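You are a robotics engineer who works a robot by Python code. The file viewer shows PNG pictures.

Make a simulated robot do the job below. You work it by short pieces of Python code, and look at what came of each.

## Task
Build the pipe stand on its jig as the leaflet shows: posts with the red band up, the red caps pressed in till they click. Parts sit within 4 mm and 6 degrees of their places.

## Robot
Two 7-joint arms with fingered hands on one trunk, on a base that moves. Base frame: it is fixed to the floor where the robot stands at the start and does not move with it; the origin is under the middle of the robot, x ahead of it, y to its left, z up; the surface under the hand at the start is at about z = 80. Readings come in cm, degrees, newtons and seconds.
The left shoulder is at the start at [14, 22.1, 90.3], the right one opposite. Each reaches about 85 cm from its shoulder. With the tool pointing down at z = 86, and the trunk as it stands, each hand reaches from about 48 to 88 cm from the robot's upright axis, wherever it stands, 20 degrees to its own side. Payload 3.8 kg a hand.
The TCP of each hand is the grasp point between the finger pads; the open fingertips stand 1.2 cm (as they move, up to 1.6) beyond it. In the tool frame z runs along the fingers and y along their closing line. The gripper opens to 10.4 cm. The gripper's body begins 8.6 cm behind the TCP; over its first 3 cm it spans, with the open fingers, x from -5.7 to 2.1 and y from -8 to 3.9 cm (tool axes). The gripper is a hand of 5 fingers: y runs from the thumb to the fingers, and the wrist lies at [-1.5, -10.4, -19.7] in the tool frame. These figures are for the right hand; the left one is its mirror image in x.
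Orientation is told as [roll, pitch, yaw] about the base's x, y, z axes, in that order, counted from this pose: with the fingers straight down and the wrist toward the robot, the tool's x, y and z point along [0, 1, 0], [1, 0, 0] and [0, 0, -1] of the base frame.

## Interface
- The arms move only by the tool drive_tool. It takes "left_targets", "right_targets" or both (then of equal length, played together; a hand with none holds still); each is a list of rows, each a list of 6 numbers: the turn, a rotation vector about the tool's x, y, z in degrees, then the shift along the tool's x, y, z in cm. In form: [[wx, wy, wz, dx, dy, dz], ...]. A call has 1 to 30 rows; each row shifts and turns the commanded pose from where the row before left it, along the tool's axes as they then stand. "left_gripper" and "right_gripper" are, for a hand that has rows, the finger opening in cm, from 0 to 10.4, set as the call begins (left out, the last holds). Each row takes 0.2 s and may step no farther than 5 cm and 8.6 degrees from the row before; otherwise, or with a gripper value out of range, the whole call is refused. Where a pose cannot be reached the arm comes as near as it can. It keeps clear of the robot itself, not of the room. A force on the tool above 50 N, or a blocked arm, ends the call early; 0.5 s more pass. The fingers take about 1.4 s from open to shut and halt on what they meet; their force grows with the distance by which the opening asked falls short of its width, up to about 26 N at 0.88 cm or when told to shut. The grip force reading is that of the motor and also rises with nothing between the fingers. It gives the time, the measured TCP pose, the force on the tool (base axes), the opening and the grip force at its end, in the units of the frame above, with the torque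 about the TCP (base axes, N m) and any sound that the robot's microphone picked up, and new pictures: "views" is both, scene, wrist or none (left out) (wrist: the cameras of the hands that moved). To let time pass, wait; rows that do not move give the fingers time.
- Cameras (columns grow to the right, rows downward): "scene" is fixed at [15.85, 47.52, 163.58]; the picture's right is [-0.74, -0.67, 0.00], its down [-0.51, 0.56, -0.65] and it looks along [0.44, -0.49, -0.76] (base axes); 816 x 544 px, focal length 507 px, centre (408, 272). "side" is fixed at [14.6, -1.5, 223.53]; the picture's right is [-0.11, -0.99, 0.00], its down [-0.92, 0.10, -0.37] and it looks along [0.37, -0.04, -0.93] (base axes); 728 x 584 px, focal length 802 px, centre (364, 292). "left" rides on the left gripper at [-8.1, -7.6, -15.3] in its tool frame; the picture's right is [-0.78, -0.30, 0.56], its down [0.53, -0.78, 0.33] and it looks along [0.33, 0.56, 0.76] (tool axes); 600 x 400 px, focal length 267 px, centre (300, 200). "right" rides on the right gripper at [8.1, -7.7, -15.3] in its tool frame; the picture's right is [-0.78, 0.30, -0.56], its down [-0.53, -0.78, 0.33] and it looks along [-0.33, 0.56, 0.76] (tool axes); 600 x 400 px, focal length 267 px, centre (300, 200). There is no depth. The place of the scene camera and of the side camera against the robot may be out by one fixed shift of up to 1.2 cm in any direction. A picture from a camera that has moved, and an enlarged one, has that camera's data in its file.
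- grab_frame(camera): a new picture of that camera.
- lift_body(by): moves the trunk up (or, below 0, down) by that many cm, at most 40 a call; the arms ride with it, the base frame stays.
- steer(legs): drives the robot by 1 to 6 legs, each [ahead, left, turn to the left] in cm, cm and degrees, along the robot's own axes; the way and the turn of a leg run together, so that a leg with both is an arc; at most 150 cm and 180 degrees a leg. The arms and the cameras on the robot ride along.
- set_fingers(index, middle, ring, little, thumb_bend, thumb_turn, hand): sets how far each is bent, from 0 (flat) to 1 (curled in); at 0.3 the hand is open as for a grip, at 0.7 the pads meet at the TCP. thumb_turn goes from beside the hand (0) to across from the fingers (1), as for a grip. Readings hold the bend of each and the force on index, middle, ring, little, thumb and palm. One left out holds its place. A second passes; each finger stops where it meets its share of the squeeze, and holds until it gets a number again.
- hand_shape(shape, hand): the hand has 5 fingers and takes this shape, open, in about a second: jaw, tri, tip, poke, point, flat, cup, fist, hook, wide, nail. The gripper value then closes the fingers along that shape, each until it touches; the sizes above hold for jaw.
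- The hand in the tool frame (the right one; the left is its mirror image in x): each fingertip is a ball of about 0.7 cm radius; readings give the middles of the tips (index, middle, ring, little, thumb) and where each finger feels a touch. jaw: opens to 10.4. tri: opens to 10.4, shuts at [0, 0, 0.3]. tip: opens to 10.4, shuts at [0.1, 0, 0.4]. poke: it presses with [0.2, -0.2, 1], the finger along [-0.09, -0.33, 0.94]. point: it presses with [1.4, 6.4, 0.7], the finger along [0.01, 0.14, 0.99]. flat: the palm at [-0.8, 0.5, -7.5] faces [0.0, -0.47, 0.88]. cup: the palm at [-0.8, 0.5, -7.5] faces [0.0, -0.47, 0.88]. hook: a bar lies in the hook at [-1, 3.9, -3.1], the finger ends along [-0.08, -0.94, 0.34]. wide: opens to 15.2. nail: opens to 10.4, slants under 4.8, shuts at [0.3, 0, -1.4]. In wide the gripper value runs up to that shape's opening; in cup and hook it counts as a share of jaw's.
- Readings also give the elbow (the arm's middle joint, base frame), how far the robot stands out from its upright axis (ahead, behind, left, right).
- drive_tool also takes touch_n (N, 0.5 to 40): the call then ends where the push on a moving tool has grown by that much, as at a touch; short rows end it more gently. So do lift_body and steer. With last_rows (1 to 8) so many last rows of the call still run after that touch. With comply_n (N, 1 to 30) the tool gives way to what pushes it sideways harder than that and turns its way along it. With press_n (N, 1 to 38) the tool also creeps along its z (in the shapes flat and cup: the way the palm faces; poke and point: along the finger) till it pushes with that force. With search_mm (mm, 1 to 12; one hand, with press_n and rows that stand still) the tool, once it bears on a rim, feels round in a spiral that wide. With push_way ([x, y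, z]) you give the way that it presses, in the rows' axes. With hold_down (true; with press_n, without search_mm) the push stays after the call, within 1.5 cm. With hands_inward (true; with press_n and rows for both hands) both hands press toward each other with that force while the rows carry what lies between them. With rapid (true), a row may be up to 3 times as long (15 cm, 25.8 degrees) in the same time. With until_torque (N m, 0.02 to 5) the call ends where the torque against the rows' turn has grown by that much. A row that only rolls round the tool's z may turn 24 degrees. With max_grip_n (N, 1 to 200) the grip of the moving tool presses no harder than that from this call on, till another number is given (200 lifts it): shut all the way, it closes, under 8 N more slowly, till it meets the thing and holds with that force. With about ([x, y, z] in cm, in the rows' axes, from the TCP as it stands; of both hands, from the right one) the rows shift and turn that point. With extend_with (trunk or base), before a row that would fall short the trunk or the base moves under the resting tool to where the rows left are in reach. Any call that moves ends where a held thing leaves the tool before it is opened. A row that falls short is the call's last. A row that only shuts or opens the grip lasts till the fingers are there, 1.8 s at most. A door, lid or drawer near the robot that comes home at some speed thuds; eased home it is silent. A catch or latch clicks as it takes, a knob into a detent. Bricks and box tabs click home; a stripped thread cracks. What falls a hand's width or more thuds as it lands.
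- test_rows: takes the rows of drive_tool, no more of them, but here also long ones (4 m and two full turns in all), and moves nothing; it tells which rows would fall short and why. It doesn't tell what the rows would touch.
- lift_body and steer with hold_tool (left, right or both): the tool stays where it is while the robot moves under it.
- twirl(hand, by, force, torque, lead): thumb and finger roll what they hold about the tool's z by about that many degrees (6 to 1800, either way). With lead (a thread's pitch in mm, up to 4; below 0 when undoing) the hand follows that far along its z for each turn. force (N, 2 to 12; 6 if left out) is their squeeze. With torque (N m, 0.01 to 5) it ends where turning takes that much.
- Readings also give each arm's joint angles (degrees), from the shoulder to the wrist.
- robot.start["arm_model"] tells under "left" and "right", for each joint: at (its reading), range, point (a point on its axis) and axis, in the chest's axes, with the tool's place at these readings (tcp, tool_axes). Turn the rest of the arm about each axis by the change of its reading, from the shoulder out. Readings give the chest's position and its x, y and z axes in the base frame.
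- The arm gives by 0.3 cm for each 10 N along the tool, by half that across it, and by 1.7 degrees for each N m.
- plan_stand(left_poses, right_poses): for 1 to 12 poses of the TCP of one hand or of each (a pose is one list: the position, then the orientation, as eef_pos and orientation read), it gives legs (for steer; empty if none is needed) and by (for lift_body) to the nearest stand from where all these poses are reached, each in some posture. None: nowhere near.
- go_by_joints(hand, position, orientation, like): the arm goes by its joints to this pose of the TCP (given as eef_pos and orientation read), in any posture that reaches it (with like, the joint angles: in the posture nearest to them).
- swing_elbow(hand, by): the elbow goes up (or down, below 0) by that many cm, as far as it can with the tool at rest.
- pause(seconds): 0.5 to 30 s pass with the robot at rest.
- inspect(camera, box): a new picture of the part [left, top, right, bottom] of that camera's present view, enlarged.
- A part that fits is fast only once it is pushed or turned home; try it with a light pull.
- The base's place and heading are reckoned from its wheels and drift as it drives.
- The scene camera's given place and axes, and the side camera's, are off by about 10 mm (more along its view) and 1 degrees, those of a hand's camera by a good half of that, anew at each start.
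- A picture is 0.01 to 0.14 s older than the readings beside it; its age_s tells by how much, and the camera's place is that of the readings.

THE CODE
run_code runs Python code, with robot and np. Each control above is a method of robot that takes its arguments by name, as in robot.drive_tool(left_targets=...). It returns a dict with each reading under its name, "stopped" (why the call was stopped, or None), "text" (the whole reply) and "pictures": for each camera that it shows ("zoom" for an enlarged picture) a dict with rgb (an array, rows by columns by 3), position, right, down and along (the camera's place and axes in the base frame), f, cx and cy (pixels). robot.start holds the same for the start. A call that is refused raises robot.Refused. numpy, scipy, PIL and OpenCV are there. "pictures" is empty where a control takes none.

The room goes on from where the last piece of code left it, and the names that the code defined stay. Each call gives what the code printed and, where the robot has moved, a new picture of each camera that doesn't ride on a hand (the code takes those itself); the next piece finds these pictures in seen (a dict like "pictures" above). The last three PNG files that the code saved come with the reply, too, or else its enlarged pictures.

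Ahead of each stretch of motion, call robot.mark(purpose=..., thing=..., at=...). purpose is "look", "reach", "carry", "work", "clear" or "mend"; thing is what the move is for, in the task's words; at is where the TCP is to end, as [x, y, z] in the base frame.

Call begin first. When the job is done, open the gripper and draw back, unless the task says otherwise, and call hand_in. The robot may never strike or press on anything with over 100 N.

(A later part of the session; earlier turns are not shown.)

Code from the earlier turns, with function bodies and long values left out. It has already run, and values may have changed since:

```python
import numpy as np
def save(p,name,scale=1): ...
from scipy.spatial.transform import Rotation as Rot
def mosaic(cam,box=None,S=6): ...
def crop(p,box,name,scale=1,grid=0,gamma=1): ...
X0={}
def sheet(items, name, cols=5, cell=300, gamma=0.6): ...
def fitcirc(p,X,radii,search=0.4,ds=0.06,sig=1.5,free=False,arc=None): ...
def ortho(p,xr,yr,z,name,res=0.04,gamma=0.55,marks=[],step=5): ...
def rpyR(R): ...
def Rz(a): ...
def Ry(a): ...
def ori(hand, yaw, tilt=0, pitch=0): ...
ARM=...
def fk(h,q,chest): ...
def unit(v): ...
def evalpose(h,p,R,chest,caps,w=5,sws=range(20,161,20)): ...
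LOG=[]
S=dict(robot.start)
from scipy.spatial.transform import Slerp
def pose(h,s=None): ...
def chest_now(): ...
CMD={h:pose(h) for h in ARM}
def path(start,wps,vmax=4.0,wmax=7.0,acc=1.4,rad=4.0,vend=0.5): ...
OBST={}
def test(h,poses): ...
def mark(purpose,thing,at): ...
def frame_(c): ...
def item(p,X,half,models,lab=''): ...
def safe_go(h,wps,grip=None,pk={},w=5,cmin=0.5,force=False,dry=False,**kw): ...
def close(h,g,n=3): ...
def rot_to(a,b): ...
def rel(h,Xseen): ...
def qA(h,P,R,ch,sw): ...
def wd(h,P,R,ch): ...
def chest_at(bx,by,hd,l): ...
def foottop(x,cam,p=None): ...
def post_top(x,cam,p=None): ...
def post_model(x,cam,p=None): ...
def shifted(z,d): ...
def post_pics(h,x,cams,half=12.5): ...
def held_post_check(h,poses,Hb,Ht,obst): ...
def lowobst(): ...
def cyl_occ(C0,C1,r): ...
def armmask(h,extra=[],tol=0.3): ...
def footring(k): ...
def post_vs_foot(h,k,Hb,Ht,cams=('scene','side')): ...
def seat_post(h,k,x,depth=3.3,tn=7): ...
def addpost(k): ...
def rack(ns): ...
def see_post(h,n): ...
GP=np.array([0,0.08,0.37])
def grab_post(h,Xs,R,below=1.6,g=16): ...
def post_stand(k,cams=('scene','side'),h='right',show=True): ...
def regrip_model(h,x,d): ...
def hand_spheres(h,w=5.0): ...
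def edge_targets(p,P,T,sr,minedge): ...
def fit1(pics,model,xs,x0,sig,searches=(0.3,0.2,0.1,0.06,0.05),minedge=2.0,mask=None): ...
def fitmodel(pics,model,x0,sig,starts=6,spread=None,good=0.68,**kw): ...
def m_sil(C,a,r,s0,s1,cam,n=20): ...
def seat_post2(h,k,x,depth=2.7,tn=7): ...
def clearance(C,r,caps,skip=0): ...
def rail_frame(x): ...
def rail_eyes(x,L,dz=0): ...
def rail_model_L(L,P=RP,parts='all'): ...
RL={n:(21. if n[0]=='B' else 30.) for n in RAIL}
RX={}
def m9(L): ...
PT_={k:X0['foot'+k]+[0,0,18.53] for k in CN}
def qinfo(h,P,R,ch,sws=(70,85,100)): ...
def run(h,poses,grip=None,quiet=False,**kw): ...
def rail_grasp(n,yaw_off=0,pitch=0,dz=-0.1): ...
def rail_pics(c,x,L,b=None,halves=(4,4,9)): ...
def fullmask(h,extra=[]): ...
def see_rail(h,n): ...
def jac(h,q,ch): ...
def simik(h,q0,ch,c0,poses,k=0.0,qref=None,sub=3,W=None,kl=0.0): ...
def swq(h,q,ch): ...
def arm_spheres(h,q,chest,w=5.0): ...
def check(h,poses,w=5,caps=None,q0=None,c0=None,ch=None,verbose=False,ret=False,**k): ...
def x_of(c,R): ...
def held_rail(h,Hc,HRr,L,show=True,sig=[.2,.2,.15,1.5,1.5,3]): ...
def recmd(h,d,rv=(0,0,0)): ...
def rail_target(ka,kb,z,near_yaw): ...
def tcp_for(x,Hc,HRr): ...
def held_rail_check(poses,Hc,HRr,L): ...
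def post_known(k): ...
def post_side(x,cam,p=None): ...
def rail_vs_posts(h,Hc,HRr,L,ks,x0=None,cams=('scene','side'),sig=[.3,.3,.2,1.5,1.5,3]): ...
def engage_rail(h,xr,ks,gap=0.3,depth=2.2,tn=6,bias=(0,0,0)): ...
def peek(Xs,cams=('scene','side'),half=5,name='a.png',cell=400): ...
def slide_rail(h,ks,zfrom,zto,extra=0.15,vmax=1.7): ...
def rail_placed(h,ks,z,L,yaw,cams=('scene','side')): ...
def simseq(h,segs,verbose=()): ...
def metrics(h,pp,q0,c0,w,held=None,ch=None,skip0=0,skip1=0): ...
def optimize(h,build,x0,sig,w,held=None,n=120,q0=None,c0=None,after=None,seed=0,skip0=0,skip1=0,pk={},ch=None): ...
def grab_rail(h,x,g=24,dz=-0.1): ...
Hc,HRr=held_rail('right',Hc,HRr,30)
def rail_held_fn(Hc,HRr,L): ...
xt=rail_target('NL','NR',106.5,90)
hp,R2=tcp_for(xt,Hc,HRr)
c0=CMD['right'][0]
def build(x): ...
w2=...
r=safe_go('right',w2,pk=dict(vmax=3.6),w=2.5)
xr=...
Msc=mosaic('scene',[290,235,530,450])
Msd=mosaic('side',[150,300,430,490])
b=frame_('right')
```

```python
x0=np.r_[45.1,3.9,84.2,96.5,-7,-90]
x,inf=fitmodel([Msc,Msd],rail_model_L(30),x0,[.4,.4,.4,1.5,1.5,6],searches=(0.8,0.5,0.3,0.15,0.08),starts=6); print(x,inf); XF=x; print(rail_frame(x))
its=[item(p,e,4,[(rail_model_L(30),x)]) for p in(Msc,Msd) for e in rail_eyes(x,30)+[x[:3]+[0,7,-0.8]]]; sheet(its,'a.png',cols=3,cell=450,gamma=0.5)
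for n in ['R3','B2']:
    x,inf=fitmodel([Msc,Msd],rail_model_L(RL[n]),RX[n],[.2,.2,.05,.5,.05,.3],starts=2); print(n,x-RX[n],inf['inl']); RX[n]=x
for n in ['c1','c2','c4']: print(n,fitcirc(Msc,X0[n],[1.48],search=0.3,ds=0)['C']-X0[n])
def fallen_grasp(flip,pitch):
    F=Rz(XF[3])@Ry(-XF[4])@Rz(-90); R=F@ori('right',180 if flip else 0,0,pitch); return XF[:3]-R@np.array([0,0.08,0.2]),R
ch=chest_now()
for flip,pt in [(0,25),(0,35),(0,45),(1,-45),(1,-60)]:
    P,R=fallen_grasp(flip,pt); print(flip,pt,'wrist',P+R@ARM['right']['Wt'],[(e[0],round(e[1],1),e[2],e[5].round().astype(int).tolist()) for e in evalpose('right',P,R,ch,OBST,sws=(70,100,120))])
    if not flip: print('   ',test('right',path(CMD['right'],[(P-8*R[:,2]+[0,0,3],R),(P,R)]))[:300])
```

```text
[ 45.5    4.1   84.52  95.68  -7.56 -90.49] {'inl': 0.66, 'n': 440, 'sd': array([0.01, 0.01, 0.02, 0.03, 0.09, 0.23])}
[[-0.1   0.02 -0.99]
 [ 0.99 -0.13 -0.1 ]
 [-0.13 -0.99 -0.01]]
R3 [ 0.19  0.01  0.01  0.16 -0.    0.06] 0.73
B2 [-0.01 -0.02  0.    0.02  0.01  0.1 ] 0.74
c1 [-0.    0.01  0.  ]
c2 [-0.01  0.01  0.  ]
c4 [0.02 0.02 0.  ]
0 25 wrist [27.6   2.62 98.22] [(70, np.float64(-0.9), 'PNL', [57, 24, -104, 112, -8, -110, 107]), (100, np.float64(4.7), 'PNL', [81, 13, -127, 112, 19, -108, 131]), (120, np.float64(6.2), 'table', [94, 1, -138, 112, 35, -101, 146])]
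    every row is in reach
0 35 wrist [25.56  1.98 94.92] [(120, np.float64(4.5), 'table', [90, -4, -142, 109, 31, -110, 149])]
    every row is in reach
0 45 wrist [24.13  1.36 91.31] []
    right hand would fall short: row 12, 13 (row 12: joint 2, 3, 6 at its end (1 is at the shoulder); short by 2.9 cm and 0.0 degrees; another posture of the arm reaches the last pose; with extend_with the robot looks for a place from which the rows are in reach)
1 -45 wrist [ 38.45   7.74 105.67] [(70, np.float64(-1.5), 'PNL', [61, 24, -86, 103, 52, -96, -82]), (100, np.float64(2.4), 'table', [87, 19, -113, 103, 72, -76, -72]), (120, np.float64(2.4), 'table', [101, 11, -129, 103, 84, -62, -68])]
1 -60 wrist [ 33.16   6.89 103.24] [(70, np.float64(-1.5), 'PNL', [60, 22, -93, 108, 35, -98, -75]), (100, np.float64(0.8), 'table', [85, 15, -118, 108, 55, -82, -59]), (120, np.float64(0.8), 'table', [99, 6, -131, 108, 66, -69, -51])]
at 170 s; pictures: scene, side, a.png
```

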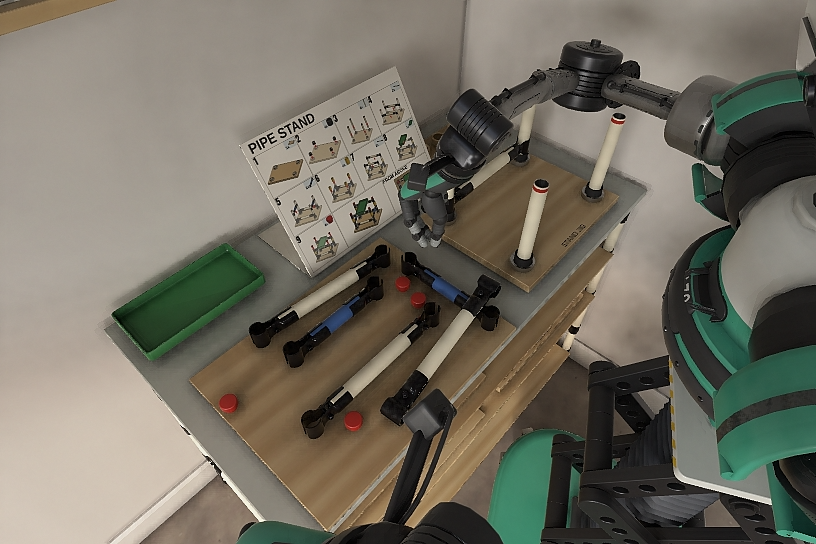

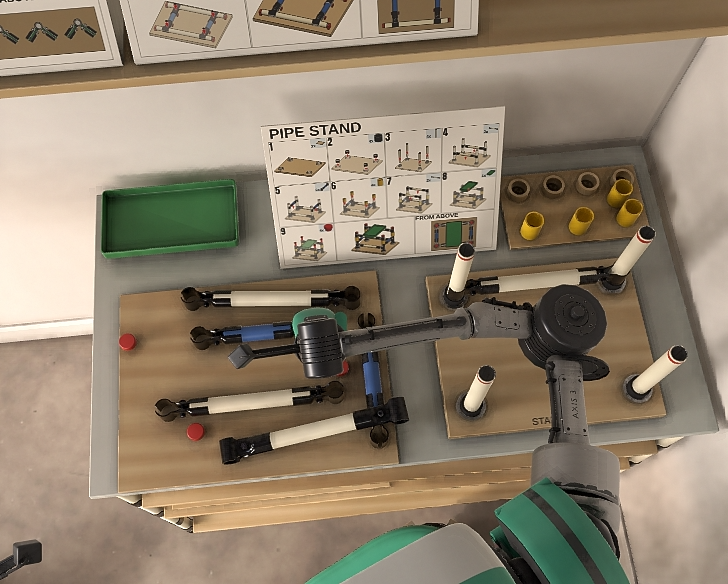

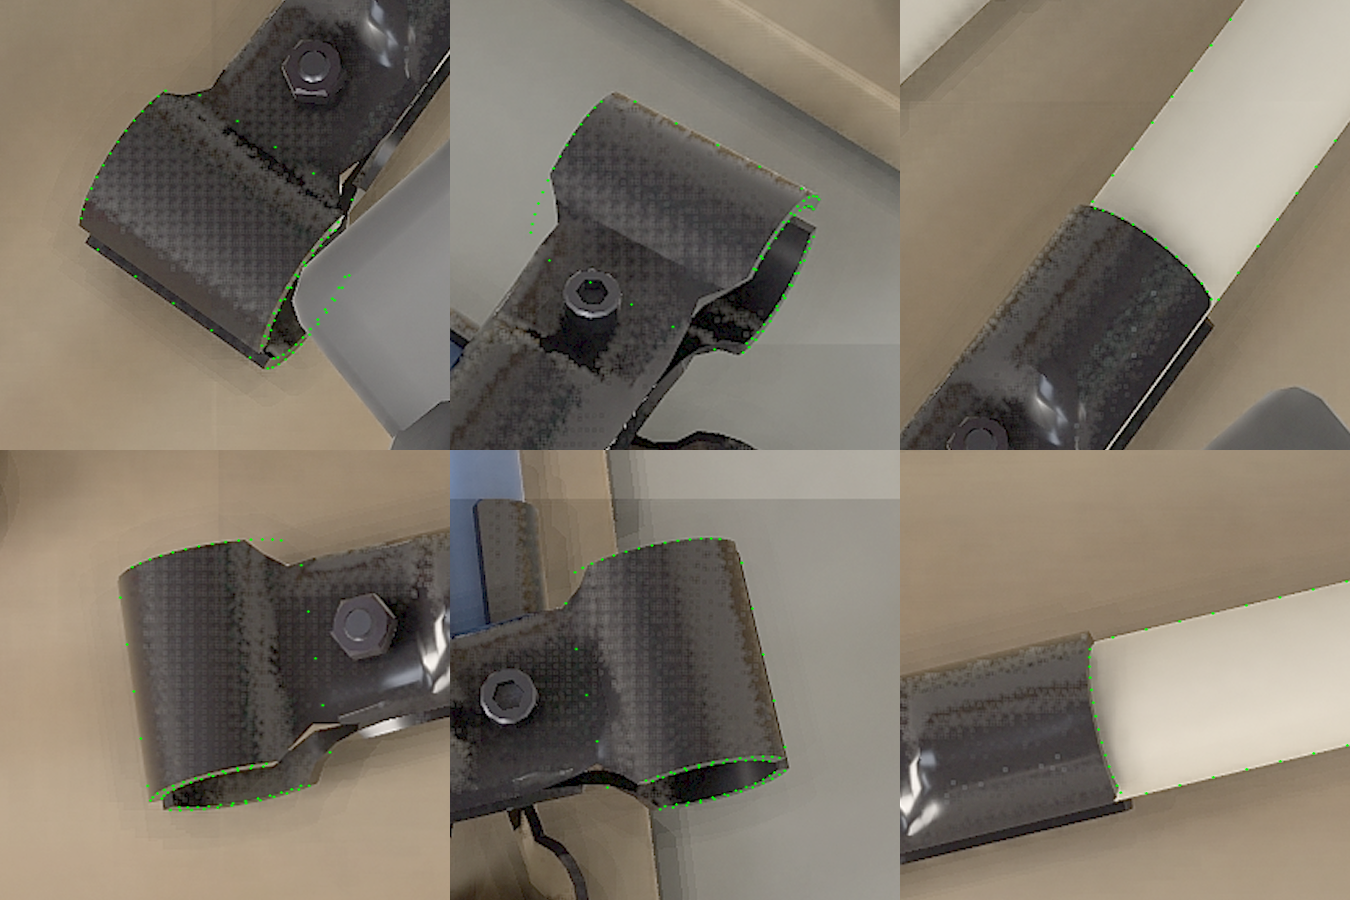

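```python
import inspect as _ins, types
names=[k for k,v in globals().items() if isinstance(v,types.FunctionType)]
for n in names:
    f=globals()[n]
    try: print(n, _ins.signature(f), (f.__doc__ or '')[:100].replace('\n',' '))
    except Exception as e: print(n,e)
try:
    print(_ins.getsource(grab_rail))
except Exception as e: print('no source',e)
a=robot.grab_frame(camera='side'); b=robot.grab_frame(camera='scene'); c=robot.grab_frame(camera='right')
from PIL import Image
Image.fromarray(a['pictures']['side']['rgb']).save('s1.png'); Image.fromarray(b['pictures']['scene']['rgb']).save('s2.png'); Image.fromarray(c['pictures']['right']['rgb']).save('s3.png')
```

```text
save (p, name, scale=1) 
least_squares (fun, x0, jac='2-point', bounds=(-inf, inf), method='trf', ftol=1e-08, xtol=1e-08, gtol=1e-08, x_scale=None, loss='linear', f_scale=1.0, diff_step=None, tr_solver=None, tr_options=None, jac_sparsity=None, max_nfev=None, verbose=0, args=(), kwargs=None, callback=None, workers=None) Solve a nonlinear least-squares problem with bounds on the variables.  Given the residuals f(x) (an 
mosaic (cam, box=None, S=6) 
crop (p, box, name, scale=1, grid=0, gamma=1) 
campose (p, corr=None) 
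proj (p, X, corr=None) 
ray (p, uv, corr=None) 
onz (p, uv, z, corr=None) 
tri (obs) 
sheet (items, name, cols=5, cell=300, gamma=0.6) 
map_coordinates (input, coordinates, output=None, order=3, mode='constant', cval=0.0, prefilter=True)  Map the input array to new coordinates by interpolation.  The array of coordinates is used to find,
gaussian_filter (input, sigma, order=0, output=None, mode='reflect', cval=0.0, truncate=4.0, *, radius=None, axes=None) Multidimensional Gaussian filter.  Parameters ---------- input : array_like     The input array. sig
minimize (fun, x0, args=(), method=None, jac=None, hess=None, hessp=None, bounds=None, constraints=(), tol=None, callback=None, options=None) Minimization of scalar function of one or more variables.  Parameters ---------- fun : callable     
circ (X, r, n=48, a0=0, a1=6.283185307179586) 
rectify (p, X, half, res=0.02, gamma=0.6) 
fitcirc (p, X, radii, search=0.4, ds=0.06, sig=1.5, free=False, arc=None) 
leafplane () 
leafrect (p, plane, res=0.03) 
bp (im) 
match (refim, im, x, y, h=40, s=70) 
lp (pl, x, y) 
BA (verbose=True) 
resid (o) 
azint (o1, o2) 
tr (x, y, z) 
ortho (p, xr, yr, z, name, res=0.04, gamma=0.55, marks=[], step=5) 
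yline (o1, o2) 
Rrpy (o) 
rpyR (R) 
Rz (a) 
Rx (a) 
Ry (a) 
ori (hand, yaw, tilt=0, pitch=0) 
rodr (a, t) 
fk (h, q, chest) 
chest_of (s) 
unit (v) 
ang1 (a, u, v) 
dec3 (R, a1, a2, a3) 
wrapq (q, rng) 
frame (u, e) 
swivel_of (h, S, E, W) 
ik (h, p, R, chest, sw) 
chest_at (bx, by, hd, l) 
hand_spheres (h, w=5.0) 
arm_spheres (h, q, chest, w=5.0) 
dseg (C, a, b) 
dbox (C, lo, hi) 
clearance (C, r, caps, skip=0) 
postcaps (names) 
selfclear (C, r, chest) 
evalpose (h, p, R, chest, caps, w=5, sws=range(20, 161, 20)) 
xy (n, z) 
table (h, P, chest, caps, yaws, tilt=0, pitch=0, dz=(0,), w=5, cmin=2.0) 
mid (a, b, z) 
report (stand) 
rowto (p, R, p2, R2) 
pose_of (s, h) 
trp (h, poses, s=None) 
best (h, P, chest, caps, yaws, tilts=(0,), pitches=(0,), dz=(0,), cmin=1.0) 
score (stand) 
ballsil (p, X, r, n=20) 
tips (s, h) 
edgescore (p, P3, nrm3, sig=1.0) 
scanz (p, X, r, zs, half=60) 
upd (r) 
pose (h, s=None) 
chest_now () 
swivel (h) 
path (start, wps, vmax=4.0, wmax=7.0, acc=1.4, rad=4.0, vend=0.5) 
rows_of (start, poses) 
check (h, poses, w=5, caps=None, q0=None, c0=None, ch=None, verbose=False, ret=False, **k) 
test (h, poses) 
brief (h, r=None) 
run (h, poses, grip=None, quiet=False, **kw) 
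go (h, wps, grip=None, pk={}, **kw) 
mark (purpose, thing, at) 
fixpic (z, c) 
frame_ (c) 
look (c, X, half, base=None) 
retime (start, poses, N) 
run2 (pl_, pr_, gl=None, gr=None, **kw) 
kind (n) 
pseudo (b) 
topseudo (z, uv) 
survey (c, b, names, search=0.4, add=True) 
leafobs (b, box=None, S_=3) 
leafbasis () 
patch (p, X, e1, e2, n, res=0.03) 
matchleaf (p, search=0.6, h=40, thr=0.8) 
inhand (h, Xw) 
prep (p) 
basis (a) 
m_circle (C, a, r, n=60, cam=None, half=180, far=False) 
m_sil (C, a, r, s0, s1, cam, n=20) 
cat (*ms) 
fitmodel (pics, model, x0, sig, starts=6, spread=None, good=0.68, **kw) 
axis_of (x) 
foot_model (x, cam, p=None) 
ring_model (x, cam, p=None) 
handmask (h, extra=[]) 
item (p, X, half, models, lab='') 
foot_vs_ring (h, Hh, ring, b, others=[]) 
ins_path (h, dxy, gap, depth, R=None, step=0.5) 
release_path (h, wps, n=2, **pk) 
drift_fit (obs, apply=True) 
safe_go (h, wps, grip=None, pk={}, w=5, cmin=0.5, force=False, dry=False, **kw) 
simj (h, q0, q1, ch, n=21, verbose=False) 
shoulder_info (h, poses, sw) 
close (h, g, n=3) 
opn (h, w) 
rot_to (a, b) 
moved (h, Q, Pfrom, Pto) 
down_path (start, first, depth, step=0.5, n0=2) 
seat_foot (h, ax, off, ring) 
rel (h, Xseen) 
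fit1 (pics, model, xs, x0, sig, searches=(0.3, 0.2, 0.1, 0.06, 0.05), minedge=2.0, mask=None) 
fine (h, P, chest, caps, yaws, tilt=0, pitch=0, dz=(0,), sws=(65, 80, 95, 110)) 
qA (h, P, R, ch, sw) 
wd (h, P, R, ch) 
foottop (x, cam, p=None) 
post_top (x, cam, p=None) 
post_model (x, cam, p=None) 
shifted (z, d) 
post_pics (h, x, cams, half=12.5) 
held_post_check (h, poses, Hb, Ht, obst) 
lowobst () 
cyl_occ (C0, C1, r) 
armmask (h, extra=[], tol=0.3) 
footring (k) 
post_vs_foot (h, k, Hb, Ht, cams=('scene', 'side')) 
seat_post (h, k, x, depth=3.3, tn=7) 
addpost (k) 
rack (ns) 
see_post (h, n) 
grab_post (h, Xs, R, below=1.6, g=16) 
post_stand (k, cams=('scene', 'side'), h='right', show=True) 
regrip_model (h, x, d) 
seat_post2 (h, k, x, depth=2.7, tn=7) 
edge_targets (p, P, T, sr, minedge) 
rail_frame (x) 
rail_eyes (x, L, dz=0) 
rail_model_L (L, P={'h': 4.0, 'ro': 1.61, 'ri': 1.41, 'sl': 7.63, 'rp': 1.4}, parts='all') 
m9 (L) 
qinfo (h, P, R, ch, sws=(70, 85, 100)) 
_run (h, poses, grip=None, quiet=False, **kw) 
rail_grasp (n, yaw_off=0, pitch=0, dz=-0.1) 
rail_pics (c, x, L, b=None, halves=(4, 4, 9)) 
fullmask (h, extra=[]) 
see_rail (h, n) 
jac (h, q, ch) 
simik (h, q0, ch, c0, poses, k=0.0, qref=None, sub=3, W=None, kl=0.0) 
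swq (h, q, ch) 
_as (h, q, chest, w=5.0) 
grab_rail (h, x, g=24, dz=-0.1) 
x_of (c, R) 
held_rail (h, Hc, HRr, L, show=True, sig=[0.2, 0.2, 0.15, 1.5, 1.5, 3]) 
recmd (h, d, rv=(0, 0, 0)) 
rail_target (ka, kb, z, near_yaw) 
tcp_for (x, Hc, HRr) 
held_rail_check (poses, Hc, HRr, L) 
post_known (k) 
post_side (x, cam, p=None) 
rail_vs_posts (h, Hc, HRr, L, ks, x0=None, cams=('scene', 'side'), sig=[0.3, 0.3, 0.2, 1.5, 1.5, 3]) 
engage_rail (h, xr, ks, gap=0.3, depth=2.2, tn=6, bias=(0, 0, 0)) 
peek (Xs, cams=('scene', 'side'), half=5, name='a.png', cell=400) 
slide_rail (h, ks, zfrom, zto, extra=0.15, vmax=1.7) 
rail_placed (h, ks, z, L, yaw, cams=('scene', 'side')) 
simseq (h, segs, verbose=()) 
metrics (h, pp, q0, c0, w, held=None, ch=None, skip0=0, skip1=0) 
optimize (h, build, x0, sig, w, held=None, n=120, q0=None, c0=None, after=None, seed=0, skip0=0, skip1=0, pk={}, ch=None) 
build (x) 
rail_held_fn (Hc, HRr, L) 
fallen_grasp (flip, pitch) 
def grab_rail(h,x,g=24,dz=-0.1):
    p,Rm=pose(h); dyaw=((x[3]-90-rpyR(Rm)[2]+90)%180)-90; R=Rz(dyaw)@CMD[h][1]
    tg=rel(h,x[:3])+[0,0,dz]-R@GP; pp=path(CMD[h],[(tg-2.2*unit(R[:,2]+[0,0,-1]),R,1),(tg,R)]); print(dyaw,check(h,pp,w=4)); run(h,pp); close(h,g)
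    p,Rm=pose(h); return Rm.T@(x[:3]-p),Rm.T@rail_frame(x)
at 170 s; pictures: s1.png, s2.png, s3.png
```

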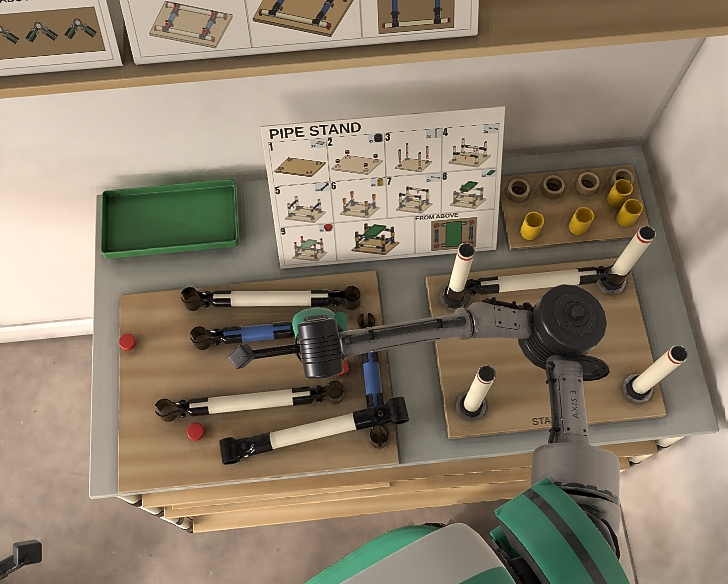

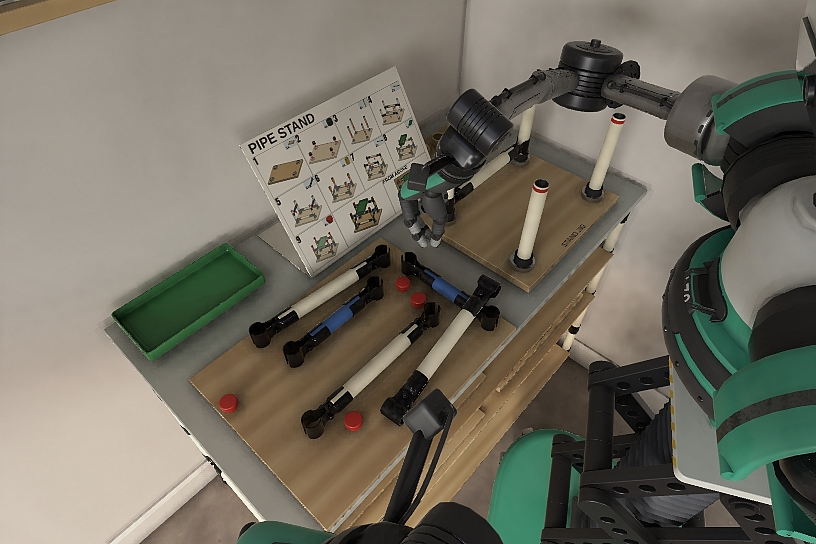

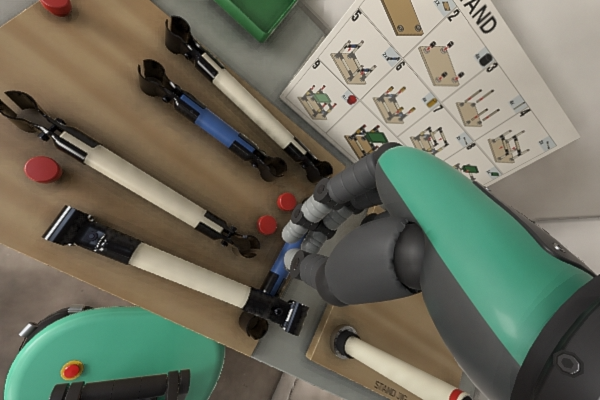

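```python
h='right'
print(S['right_joint angles'], chest_now()[1], XF)
def place_pose(pitch,z,yaw=0):
    xt=rail_target('NL','NR',z,90); R=ori('right',xt[3]-90+yaw,0,pitch); return xt[:3]-R@np.array([0,0.08,0.2]),R
for l in (29,36,43):
    ch=chest_at(7.07,-7.46,25,l); print('lift',l,ch[1].round(1))
    for pitch in (-45,-55,-65):
        for z in (108,87):
            P,R=place_pose(pitch,z); print('  place',pitch,z,qinfo(h,P,R,ch,(60,80,100,120,140)))
    for pitch in (25,35,45):
        P,R=fallen_grasp(0,pitch); print('  grasp',pitch,qinfo(h,P,R,ch,(60,80,100,120,140)))
```

```text
[84.2, 40.9, -73.1, 115.2, 65.2, -103.6, 91.7] [  5.85  -7.95 123.82] [ 45.5    4.1   84.52  95.68  -7.56 -90.49]
lift 29 [  6.   -7.9 124.2]
  place -45 108 D38 -10(j6) 9, 5(j6) 8, 21(j6) 8, 21(j2) 9, -26(j1) 9
  place -45 87 D41 -2(j3) 5, 0(j3) 5, 20(j3) 5, 34(j4) 5, 0(j1) 5
  place -55 108 D41 -16(j6) 9, -1(j6) 8, 13(j6) 9, 26(j2) 9, -18(j1) 9
  place -55 87 D44 -10(j3) 4, -12(j3) 4, -1(j3) 4, -13(j1) 4, -12(j3) 4
  place -65 108 D44 -22(j6) 9, -8(j6) 9, 5(j6) 9, -22(j1) 9, -9(j1) 9
  place -65 87 D48 -19(j3) 3, -29(j3) 3, -18(j3) 3, -15(j3) 3, -30(j3) 3
  grasp 25 D40 6(j6) -1, 4(j6) -1, 7(j6) 5, 8(j3) 7, 0(j3) 7
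  grasp 35 D41 3(j6) -1, 0(j6) -1, 0(j6) 4, 4(j3) 7, -4(j3) 7
  grasp 45 D43 1(j6) -1, -5(j6) -1, -7(j6) 4, -3(j6) 7, -8(j3) 7
lift 36 [  5.1  -8.4 131.3]
  place -45 108 D38 -3(j6) 9, 11(j6) 7, 27(j6) 7, 29(j2) 9, -16(j1) 9
  place -45 87 D45 -12(j3) 5, -18(j3) 5, -21(j3) 5, -10(j1) 5, -21(j3) 5
  place -55 108 D42 -10(j6) 9, 4(j6) 8, 19(j6) 8, -25(j1) 9, -6(j1) 9
  place -55 87 D48 -20(j3) 4, -31(j3) 4, -15(j3) 4, 24(j3) 4, -25(j3) 4
  place -65 108 D45 -16(j6) 9, -7(j3) 9, 11(j6) 9, -11(j3) 9, -10(j3) 9
  place -65 87 D52 -29(j3) 3, -19(j3) 3, -27(j1) 3, 39(j3) 3, -7(j3) 3
  grasp 25 D45 15(j6) 4, 12(j6) 4, 13(j6) 7, 3(j3) 7, -7(j3) 7
  grasp 35 D47 12(j6) 4, 7(j6) 4, 6(j6) 7, 0(j3) 7, -11(j3) 7
  grasp 45 D49 9(j6) 5, 2(j6) 4, 0(j6) 7, -4(j3) 7, -16(j3) 7
lift 43 [  4.6  -8.6 138.3]
  place -45 108 D40 1(j3) 9, 11(j3) 8, 32(j4) 7, 32(j4) 9, -5(j1) 9
  place -45 87 D49 -21(j3) 5, -31(j3) 5, -12(j3) 5, 56(j4) 5, -7(j3) 5
  place -55 108 D44 -7(j3) 9, -4(j3) 9, 25(j6) 9, -13(j1) 9, -7(j3) 9
  place -55 87 D53 -29(j3) 4, -19(j3) 4, -18(j1) 4, 54(j6) 4, 5(j3) 4
  place -65 108 D47 -18(j3) 9, -24(j3) 9, -28(j3) 9, -26(j3) 9, -20(j3) 9
  place -65 87 D56 -26(j3) 3, -20(j1) 3, 33(j6) 3, 43(j6) 3, 16(j3) 3
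  grasp 25 D51 23(j6) 7, 20(j6) 7, 13(j3) 7, 0(j3) 7, -13(j3) 7
  grasp 35 D53 20(j6) 7, 15(j6) 7, 10(j3) 7, -4(j3) 7, -18(j3) 7
  grasp 45 D55 17(j6) 7, 12(j6) 7, 6(j3) 7, -8(j3) 7, -23(j3) 7
at 170 s; pictures: none, as the robot has not moved
```

```python
for l in (29,36):
    ch=chest_at(7.07,-7.46,25,l); print('lift',l)
    for pitch in (-45,-55,-60):
        for z in (108,97,87):
            P,R=place_pose(pitch,z)
            print('  place',pitch,z,[ (sw,qA(h,P,R,ch,sw).round().astype(int).tolist()) for sw in (70,90,110)])
    for pitch in (30,35,45):
        P,R=fallen_grasp(0,pitch); print('  grasp',pitch,[ (sw,qA(h,P,R,ch,sw).round().astype(int).tolist()) for sw in (70,90,110)])
```

```text
lift 29
  place -45 108 [(70, [134, 111, -112, 116, 89, -118, 34]), (90, [82, 110, -72, 116, 101, -102, 32]), (110, [45, 120, -48, 116, 113, -86, 28])]
  place -45 97 [(70, [142, 119, -132, 116, 75, -108, 29]), (90, [105, 110, -108, 116, 88, -92, 31]), (110, [53, 111, -68, 116, 100, -76, 30])]
  place -45 87 [(70, [148, 125, -149, 109, 64, -97, 25]), (90, [127, 111, -141, 109, 77, -83, 30]), (110, [72, 102, -98, 109, 89, -68, 32])]
  place -55 108 [(70, [147, 107, -127, 108, 92, -124, 34]), (90, [81, 104, -73, 108, 104, -109, 32]), (110, [36, 114, -41, 108, 116, -95, 27])]
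  place -55 97 [(70, [153, 116, -144, 107, 78, -115, 29]), (90, [115, 104, -119, 107, 92, -99, 30]), (110, [42, 104, -59, 107, 105, -84, 28])]
  place -55 87 [(70, [159, 122, -159, 100, 67, -105, 24]), (90, [144, 107, -158, 100, 82, -91, 27]), (110, [74, 95, -100, 100, 96, -76, 28])]
  place -60 108 [(70, [155, 106, -136, 104, 93, -127, 34]), (90, [81, 101, -74, 104, 105, -113, 32]), (110, [30, 111, -36, 104, 117, -99, 26])]
  place -60 97 [(70, [159, 115, -151, 103, 79, -118, 28]), (90, [125, 102, -130, 103, 93, -103, 29]), (110, [34, 101, -51, 103, 107, -89, 27])]
  place -60 87 [(70, [165, 121, -165, 95, 69, -108, 23]), (90, [156, 106, -170, 95, 84, -95, 26]), (110, [95, 91, -122, 95, 98, -81, 26])]
  grasp 30 [(70, [56, 23, -107, 111, -13, -112, 108]), (90, [73, 15, -123, 111, 6, -113, 125]), (110, [86, 4, -135, 111, 25, -109, 141])]
  grasp 35 [(70, [55, 21, -110, 109, -18, -114, 109]), (90, [71, 14, -125, 109, 2, -116, 126]), (110, [84, 2, -137, 109, 22, -113, 142])]
  grasp 45 [(70, [53, 19, -114, 103, -29, -117, 110]), (90, [68, 10, -129, 103, -7, -122, 126]), (110, [79, -1, -141, 103, 15, -121, 143])]
lift 36
  place -45 108 [(70, [141, 115, -129, 115, 80, -111, 31]), (90, [95, 108, -96, 115, 92, -95, 32]), (110, [44, 112, -57, 115, 105, -80, 30])]
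  place -45 97 [(70, [147, 122, -147, 110, 67, -100, 26]), (90, [121, 109, -134, 110, 80, -85, 31]), (110, [58, 102, -83, 110, 92, -70, 32])]
  place -45 87 [(70, [154, 127, -163, 100, 58, -89, 22]), (90, [146, 112, -168, 100, 71, -76, 28]), (110, [129, 96, -163, 100, 84, -62, 32])]
  place -55 108 [(70, [153, 112, -142, 106, 83, -118, 31]), (90, [103, 102, -105, 106, 96, -103, 31]), (110, [32, 107, -47, 106, 109, -88, 28])]
  place -55 97 [(70, [158, 119, -158, 101, 71, -107, 25]), (90, [140, 104, -153, 101, 85, -93, 28]), (110, [43, 96, -69, 101, 99, -79, 28])]
  place -55 87 [(70, [166, 125, -173, 89, 62, -97, 20]), (90, [165, 111, 174, 89, 77, -84, 25]), (110, [194, 97, 133, 89, 92, -71, 26])]
  place -60 108 [(70, [160, 111, -150, 102, 84, -121, 31]), (90, [112, 99, -115, 102, 97, -106, 30]), (110, [23, 104, -39, 102, 110, -92, 27])]
  place -60 97 [(70, [165, 119, -165, 96, 72, -111, 25]), (90, [154, 103, -167, 96, 87, -97, 27]), (110, [194, 87, 140, 96, 101, -83, 26])]
  place -60 87 [(70, [172, 125, -179, 84, 64, -100, 19]), (90, [176, 111, 164, 84, 79, -88, 23]), (110, [30, 80, -64, 84, 95, -76, 23])]
  grasp 30 [(70, [48, 19, -109, 96, -16, -104, 113]), (90, [63, 12, -125, 96, 2, -106, 128]), (110, [74, 1, -139, 96, 20, -103, 142])]
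  grasp 35 [(70, [47, 18, -111, 93, -21, -106, 115]), (90, [61, 10, -127, 93, -2, -108, 129]), (110, [72, -1, -141, 93, 17, -107, 143])]
  grasp 45 [(70, [45, 14, -114, 87, -30, -109, 117]), (90, [57, 7, -130, 87, -10, -114, 130]), (110, [67, -4, -145, 87, 11, -114, 144])]
at 170 s; pictures: none, as the robot has not moved
```

```python
def ride(h,q,ch0,c0,l1,bx=7.07,by=-7.46,hd=25):
    ch1=chest_at(bx,by,hd,l1); dz=ch1[1][2]-ch0[1][2]
    p,R,_,_=fk(h,q,ch1); pp=path((p,R),[(c0[0]+[0,0,dz],c0[1])]); Q=simik(h,q,ch1,(p,R),pp); return Q[-1],ch1,(c0[0]+[0,0,dz],c0[1])
def sim(h,q,ch,c,segs,verbose=()):
    for i,(lab,wps,w) in enumerate(segs):
        pp=path(c,wps); s_,q=check(h,pp,w=w,q0=q,c0=c,ch=ch,ret=True,verbose=i in verbose); print('  ',lab,len(pp),s_.replace('np.float64','')); c=pp[-1]
    return q,c
for l in (33,37,41):
  for gp in (35,45):
    print('lift',l,'pitch',gp)
    q,ch,c=ride(h,np.array(S['right_joint angles']),chest_now(),CMD[h],l)
    P,R=fallen_grasp(0,gp); P2,R2=place_pose(gp-90,106.5); P3,_=place_pose(gp-90,86.9)
    sim(h,q,ch,c,[('reach',[(P-5*R[:,2],R,3),(P,R)],4),('carry',[(P+[0,0,22],Rot.from_matrix(np.array([R,R2])).mean([.7,.3]).as_matrix(),8),(P2+[0,0,2.5],R2,2),(P2,R2)],3),('slide',[(P3,R2)],3)])
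```

```text
lift 33 pitch 35
   reach 11 hand (9.0, 'table', 0, 'row0') arm (2.7, 'PNL', 27, 'row10') joint (0, 'j6', 'row6') end q [63, 13, -124, 100, -3, -112, 125] sw 87
   carry 19 hand (2.2, 'PNL', 1, 'row12') arm (3.0, 'PNL', 27, 'row0') joint (0, 'j6', 'row4') end q [74, 103, -78, 107, 101, -100, 30] sw 95
   slide 8 hand (8.9, 'PNR', 8, 'row7') arm (6.7, 'PNL', 22, 'row7') joint (17, 'j6', 'row0') end q [62, 89, -95, 94, 96, -70, 27] sw 114
lift 33 pitch 45
   reach 13 hand (9.0, 'table', 0, 'row0') arm (2.2, 'PNL', 27, 'row12') joint (0, 'j6', 'row7') end q [58, 11, -125, 94, -15, -115, 124] sw 83
   carry 19 hand (2.2, 'PNL', 1, 'row12') arm (2.1, 'PNL', 27, 'row0') joint (0, 'j6', 'row0') end q [74, 109, -77, 116, 98, -92, 31] sw 96
   slide 8 hand (9.0, 'table', 0, 'row0') arm (4.3, 'PNL', 22, 'row7') joint (25, 'j6', 'row0') end q [63, 95, -97, 103, 89, -61, 32] sw 114
lift 37 pitch 35
   reach 11 hand (9.0, 'table', 0, 'row0') arm (5.6, 'PNL', 27, 'row10') joint (1, 'j6', 'row7') end q [57, 11, -125, 91, -6, -107, 127] sw 86
   carry 19 hand (2.2, 'PNL', 1, 'row12') arm (5.8, 'PNL', 27, 'row0') joint (3, 'j4', 'row9') end q [74, 100, -85, 105, 99, -94, 30] sw 98
   slide 8 hand (8.9, 'PNR', 8, 'row7') arm (6.7, 'PNL', 22, 'row7') joint (22, 'j6', 'row0') end q [61, 83, -101, 87, 98, -65, 25] sw 118
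lift 37 pitch 45
   reach 13 hand (9.0, 'table', 0, 'row0') arm (5.7, 'PNL', 27, 'row11') joint (0, 'j6', 'row7') end q [54, 8, -128, 84, -13, -112, 129] sw 86
   carry 19 hand (2.6, 'PNL', 1, 'row12') arm (5.6, 'PNL', 27, 'row0') joint (0, 'j6', 'row2') end q [78, 107, -86, 114, 94, -87, 32] sw 97
   slide 8 hand (8.7, 'PNR', 8, 'row2') arm (4.7, 'PNL', 22, 'row7') joint (30, 'j6', 'row0') end q [66, 90, -106, 98, 89, -56, 32] sw 118
lift 41 pitch 35
   reach 12 hand (9.0, 'table', 0, 'row0') arm (8.8, 'PNL', 27, 'row11') joint (5, 'j6', 'row8') end q [52, 8, -125, 81, -8, -102, 129] sw 86
   carry 19 hand (2.2, 'PNL', 1, 'row12') arm (8.3, 'wallR', 27, 'row15') joint (5, 'j4', 'row9') end q [74, 97, -91, 103, 97, -88, 29] sw 101
   slide 8 hand (8.9, 'PNR', 8, 'row7') arm (6.7, 'PNL', 22, 'row7') joint (28, 'j6', 'row0') end q [59, 77, -105, 80, 101, -60, 23] sw 122
lift 41 pitch 45
   reach 13 hand (9.0, 'table', 0, 'row0') arm (8.8, 'table', 21, 'row12') joint (0, 'j6', 'row9') end q [48, 4, -130, 72, -13, -107, 132] sw 87
   carry 19 hand (2.6, 'PNL', 1, 'row12') arm (7.3, 'wallR', 27, 'row16') joint (0, 'j4', 'row9') end q [80, 104, -95, 112, 91, -82, 32] sw 99
   slide 8 hand (8.7, 'PNR', 8, 'row2') arm (4.7, 'PNL', 22, 'row7') joint (32, 'j4', 'row0') end q [66, 83, -114, 91, 91, -49, 31] sw 123
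at 170 s; pictures: none, as the robot has not moved
```

```python
def bpose(ks,z,yaw,pitch):
    c=(PT_[ks[0]]+PT_[ks[1]])/2; R=ori('right',yaw,0,pitch); return np.r_[c[:2],z]-R@np.array([0,0.08,0.1]),R
for l in (29,35,40):
    ch=chest_at(7.07,-7.46,25,l); print('lift',l)
    for pitch in (0,-12,12):
        P,R=rail_grasp('B1',0,pitch); print('  B1 pick',pitch,qinfo(h,P,R,ch))
        for yo in (0,180):
            P,R=rail_grasp('B2',yo,pitch); print('  B2 pick',pitch,round(rpyR(R)[2]),qinfo(h,P,R,ch))
        for ks,yaw in ((('FR','NR'),-90),(('FR','NR'),90),(('FL','NL'),90),(('FL','NL'),-90)):
            print('  place',ks,yaw,pitch,[qinfo(h,*bpose(ks,z,yaw,pitch),ch) for z in (107,90.9)])
b=frame_(h); ps=rail_pics(h,XF,30,b)+rail_pics('scene',XF,30,halves=(4.5,4.5,None))+rail_pics('side',XF,30,halves=(4.5,4.5,None))
x,inf=fitmodel(ps,rail_model_L(30),XF,[.2,.2,.2,.5,.5,2],mask=fullmask(h),starts=2); print(x,x-XF,inf)
sheet([item(p,p['at'],p['half'],[(rail_model_L(30),x)],p['cam']) for p in ps],'a.png',cols=4,cell=400,gamma=0.5)
```

```text
lift 29
  B1 pick 0 D56 35(j2) 1, 36(j2) 2, 35(j2) 5
  B2 pick 0 -90 D50 -3(j6) -1, -1(j7) 2, -4(j7) 5
  B2 pick 0 90 D43 40(j4) -1, 40(j4) 1, 40(j4) 2
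  place ('FR', 'NR') -90 0 ['D41 -3(j6) 8, 4(j6) 8, 14(j6) 8', 'D43 1(j3) 3, 7(j3) 3, 25(j6) 3']
  place ('FR', 'NR') 90 0 ['D56 6(j6) -2, 12(j6) -2, 18(j6) -2', 'D57 1(j3) -2, 0(j3) -2, 5(j3) -1']
  place ('FL', 'NL') 90 0 ['D41 -10(j3) 8, 35(j4) 8, 32(j5) 8', 'D43 -24(j3) 3, -28(j3) 3, -27(j3) 3']
  place ('FL', 'NL') -90 0 ['D40 -26(j6) 8, -15(j6) 8, -4(j6) 8', 'D42 -10(j6) 3, -1(j6) 3, 9(j6) 3']
  B1 pick -12 D58 32(j2) 3, 33(j2) 4, 32(j2) 4
  B2 pick -12 -90 D46 4(j7) -1, -1(j7) 2, -4(j7) 4
  B2 pick -12 90 D43 41(j4) -1, 41(j4) 2, 41(j4) 4
  place ('FR', 'NR') -90 -12 ['D43 0(j6) 8, 10(j6) 8, 20(j6) 8', 'D45 9(j3) 3, 16(j3) 3, 33(j6) 3']
  place ('FR', 'NR') 90 -12 ['D53 8(j6) 3, 16(j6) 3, 24(j6) 3', 'D54 7(j3) 3, 11(j3) 3, 24(j3) 3']
  place ('FL', 'NL') 90 -12 ['D41 -32(j3) 8, 34(j4) 8, -31(j3) 8', 'D42 -31(j3) 3, -18(j3) 3, 38(j4) 3']
  place ('FL', 'NL') -90 -12 ['D39 -17(j6) 8, -5(j6) 8, 6(j6) 8', 'D40 0(j6) 3, 9(j6) 3, 14(j7) 3']
  B1 pick 12 D55 36(j2) 0, 36(j2) 1, 34(j2) 4
  B2 pick 12 -90 D53 -11(j6) -1, -4(j6) -0, -2(j7) 3
  B2 pick 12 90 D44 -22(j1) 0, 42(j4) 1, 40(j5) 1
  place ('FR', 'NR') -90 12 ['D40 -8(j6) 8, -1(j6) 8, 7(j6) 8', 'D43 -8(j3) 3, -6(j3) 3, 10(j3) 3']
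  place ('FR', 'NR') 90 12 ['D58 2(j6) -5, 7(j6) -5, 11(j6) -5', 'D60 -14(j3) -5, -24(j3) -5, -27(j3) -5']
  place ('FL', 'NL') 90 12 ['D42 1(j3) 8, 34(j5) 8, 20(j5) 8', 'D45 -19(j3) 3, -22(j3) 3, -19(j3) 3']
  place ('FL', 'NL') -90 12 ['D41 -35(j6) 8, -25(j6) 8, -14(j6) 8', 'D44 -18(j6) 2, -10(j6) 3, -1(j6) 3']
lift 35
  B1 pick 0 D59 28(j2) 5, 28(j2) 5, 27(j2) 5
  B2 pick 0 -90 D53 4(j6) 3, 2(j7) 5, 0(j7) 5
  B2 pick 0 90 D47 51(j4) -1, 51(j4) 1, 50(j3) 2
  place ('FR', 'NR') -90 0 ['D42 1(j6) 8, 9(j6) 8, 18(j6) 8', 'D46 -10(j3) 3, -12(j3) 3, -8(j3) 3']
  place ('FR', 'NR') 90 0 ['D56 10(j6) -2, 17(j6) -2, 23(j6) -2', 'D59 -14(j3) -1, -24(j3) -1, -28(j3) -1']
  place ('FL', 'NL') 90 0 ['D42 -18(j3) 8, -10(j3) 8, -29(j1) 8', 'D46 -31(j3) 3, -17(j3) 3, 46(j5) 3']
  place ('FL', 'NL') -90 0 ['D41 -20(j6) 8, -10(j6) 8, 0(j6) 8', 'D45 -2(j6) 3, 5(j6) 3, 10(j7) 3']
  B1 pick -12 D61 22(j2) 4, 22(j2) 4, 22(j2) 4
  B2 pick -12 -90 D50 7(j7) 1, 2(j7) 4, -1(j7) 4
  B2 pick -12 90 D47 51(j4) 0, 51(j4) 3, 45(j3) 4
  place ('FR', 'NR') -90 -12 ['D44 6(j6) 8, 15(j6) 7, 25(j6) 7', 'D47 -2(j3) 3, -2(j3) 3, 6(j3) 3']
  place ('FR', 'NR') 90 -12 ['D53 13(j6) 3, 21(j6) 3, 29(j6) 3', 'D56 -6(j3) 3, -11(j3) 3, -13(j3) 3']
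  place ('FL', 'NL') 90 -12 ['D41 -31(j3) 8, 36(j4) 8, -18(j3) 8', 'D45 -22(j3) 3, -23(j1) 3, 45(j4) 3']
  place ('FL', 'NL') -90 -12 ['D39 -10(j6) 8, 0(j6) 8, 11(j6) 8', 'D43 6(j6) 3, 15(j6) 3, 14(j7) 3']
  B1 pick 12 D58 29(j2) 5, 29(j2) 5, 27(j2) 5
  B2 pick 12 -90 D57 -2(j6) 4, 2(j6) 5, 2(j7) 5
  B2 pick 12 90 D48 -24(j1) -0, 52(j5) 1, 32(j5) 1
  place ('FR', 'NR') -90 12 ['D41 -2(j6) 8, 2(j6) 8, 10(j6) 8', 'D46 -20(j3) 3, -26(j3) 3, -31(j3) 3']
  place ('FR', 'NR') 90 12 ['D59 3(j3) -5, 9(j3) -5, 14(j6) -5', 'D63']
  place ('FL', 'NL') 90 12 ['D43 -10(j3) 8, 1(j3) 8, 24(j5) 8', 'D48 -30(j3) 3, -24(j3) 3, -16(j1) 3']
  place ('FL', 'NL') -90 12 ['D42 -28(j6) 8, -19(j6) 8, -9(j6) 8', 'D47 -10(j6) 3, -4(j6) 3, 4(j6) 3']
lift 40
  B1 pick 0 D62
  B2 pick 0 -90 D57 11(j7) 5, 6(j7) 5, 3(j7) 5
  B2 pick 0 90 D51 62(j4) -0, 62(j4) 1, 52(j3) 2
  place ('FR', 'NR') -90 0 ['D43 4(j3) 8, 13(j6) 8, 22(j6) 8', 'D49 -20(j3) 3, -27(j3) 3, -27(j3) 3']
  place ('FR', 'NR') 90 0 ['D57 4(j3) -2, 8(j3) -2, 26(j6) -2', 'D61 -32(j3) -1, -21(j1) -1, -26(j1) -1']
  place ('FL', 'NL') 90 0 ['D43 -25(j3) 8, -31(j3) 8, -21(j3) 8', 'D49 -22(j3) 3, -16(j1) 3, 45(j5) 3']
  place ('FL', 'NL') -90 0 ['D42 -14(j6) 8, -5(j6) 8, 5(j6) 8', 'D48 3(j6) 3, 10(j6) 3, 11(j7) 3']
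  B1 pick -12 D64
  B2 pick -12 -90 D53 10(j7) 4, 5(j7) 4, 1(j7) 4
  B2 pick -12 90 D51 62(j4) 1, 62(j4) 3, 46(j3) 4
  place ('FR', 'NR') -90 -12 ['D45 11(j6) 8, 19(j6) 7, 29(j6) 7', 'D50 -12(j3) 3, -17(j3) 3, -21(j3) 3']
  place ('FR', 'NR') 90 -12 ['D54 10(j3) 3, 20(j3) 3, 33(j6) 3', 'D58 -18(j3) 3, -29(j3) 3, -22(j3) 3']
  place ('FL', 'NL') 90 -12 ['D42 -27(j3) 8, 38(j4) 8, 13(j3) 8', 'D48 -16(j1) 3, -27(j1) 3, 52(j4) 3']
  place ('FL', 'NL') -90 -12 ['D40 -5(j6) 8, 4(j6) 8, 15(j6) 8', 'D46 12(j6) 3, 20(j7) 3, 14(j7) 3']
  B1 pick 12 D62 17(j2) 5, 17(j2) 5, 16(j2) 5
  B2 pick 12 -90 D60 7(j6) 5, 10(j6) 5, 9(j7) 5
  B2 pick 12 90 D52 -26(j1) -0, 45(j5) 0, 23(j5) 1
  place ('FR', 'NR') -90 12 ['D42 -6(j3) 8, 0(j3) 8, 13(j6) 8', 'D49 -30(j3) 3, -24(j3) 3, -6(j1) 3']
  place ('FR', 'NR') 90 12 ['D60 -11(j3) -5, -18(j3) -5, -26(j3) -5', 'D65']
  place ('FL', 'NL') 90 12 ['D45 -18(j3) 8, -19(j3) 8, 19(j3) 8', 'D51 -26(j3) 3, -11(j1) 3, -27(j1) 3']
  place ('FL', 'NL') -90 12 ['D44 -23(j6) 8, -14(j6) 8, -4(j6) 8', 'D50 -4(j6) 3, 1(j6) 3, 9(j6) 3']
[ 45.45   4.1   84.71  95.58  -7.97 -90.03] [-0.05 -0.    0.19 -0.1  -0.4   0.47] {'inl': 0.58, 'n': 713, 'sd': array([0.  , 0.01, 0.01, 0.01, 0.06, 0.17])}
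at 170 s; pictures: a.png
```

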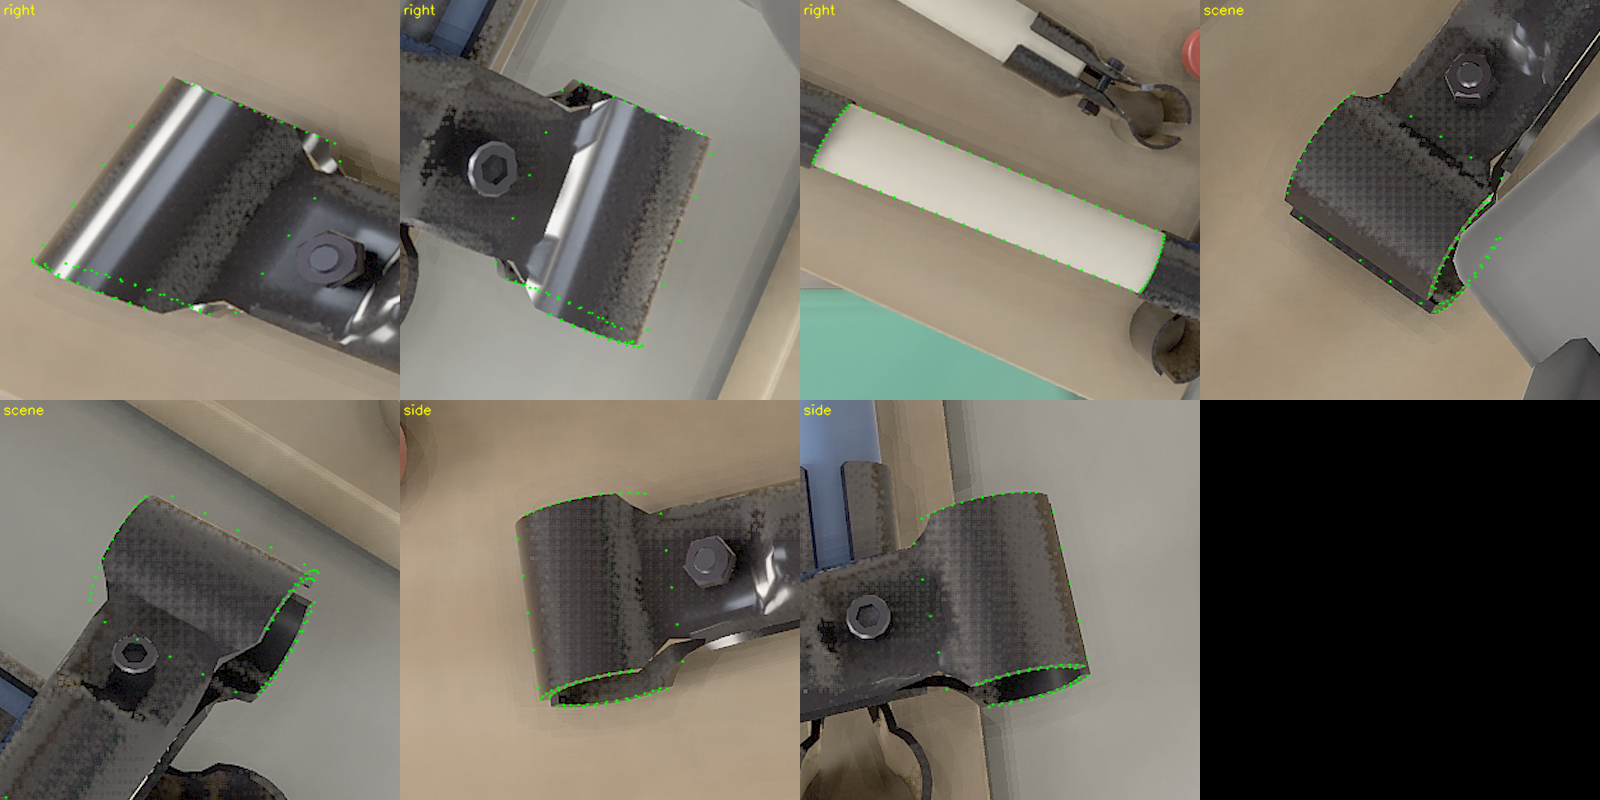

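```python
XF=np.array([45.46,4.1,84.64,95.6,-7.85,-90.2])
def fallen_grasp(flip,pitch,zc=0.1):
    F=Rz(XF[3])@Ry(-XF[4])@Rz(-90); R=F@ori('right',180 if flip else 0,0,pitch); return XF[:3]-R@np.array([0,0.08,zc]),R
def hold_sim(h,q,c,b0,b1,n=10):
    for f in np.linspace(0,1,n+1)[1:]:
        ch=chest_at(*(np.array(b0)*(1-f)+np.array(b1)*f)); p,R,_,_=fk(h,q,ch); q=simik(h,q,ch,(p,R),[c],sub=2)[-1]
    return q,ch
B=(7.07,-7.46,25)
q1,ch1=hold_sim(h,np.array(S['right_joint angles']),CMD[h],B+(28.6,),B+(38,)); print(q1.round(),swq(h,q1,ch1))
gp=35; P,R=fallen_grasp(0,gp); Hc=R.T@(XF[:3]-P); HRr=R.T@rail_frame(XF)
hov=P+np.array([-1.5,0,4.2])
q2,c2=sim(h,q1,ch1,CMD[h],[('hover',[(hov,R)],4),('in',[(P,R)],4)])
P2,R2=tcp_for(rail_target('NL','NR',106.5,90),Hc,HRr); print(P2,rpyR(R2))
sl=Slerp([0,1],Rot.from_matrix(np.array([R,R2])))
def build(x):
    return [(P+[x[0]*0.3,0,6],sl([np.clip(x[7]/100,0,1)]).as_matrix()[0],3),(P+[x[0],x[1],x[2]],Rz(x[8])@sl([np.clip(x[3]/100,0,1)]).as_matrix()[0],8),(P2+[x[4],x[5],2.5+abs(x[6])],R2,3),(P2,R2)]
wps,q3=optimize(h,build,[5,-3,24,55,0,3,0.5,8,0],[2,2,1.5,8,1,2,1,4,5],3,held=rail_held_fn(Hc,HRr,30),q0=q2,c0=c2,ch=ch1,after=[(P2-[0,0,19.6],R2)],skip1=3,n=150,pk=dict(vmax=3.6))
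```

```text
[ 75.  41. -81. 112.  55. -93.  93.] 80.3400603966894
   hover 10 hand (9.0, 'table', 0, 'row0') arm (6.3, 'PNL', 27, 'row9') joint (3, 'j6', 'row8') end q [57, 13, -121, 98, -8, -112, 122] sw 81
   in 4 hand (9.0, 'table', 0, 'row0') arm (6.0, 'PNL', 27, 'row3') joint (4, 'j6', 'row0') end q [54, 12, -122, 88, -9, -106, 125] sw 83
[ 47.3  -38.99 106.62] [ 0.   55.2  -0.07]
from 8.6 [3.4, 6.1, 9.0, 3.1] to 7.9 [3.2, 6.1, 9.0, 2.1] [99.0, 6.6, 22.0, 99.0] len 79/86 [  6.2 -17.9  20.6  47.9   0.3  11.8  -1.1   9.2  10.9] q [  91.  100. -101.  105.   96.  -95.   30.] sw 96
at 170 s; pictures: none, as the robot has not moved
```

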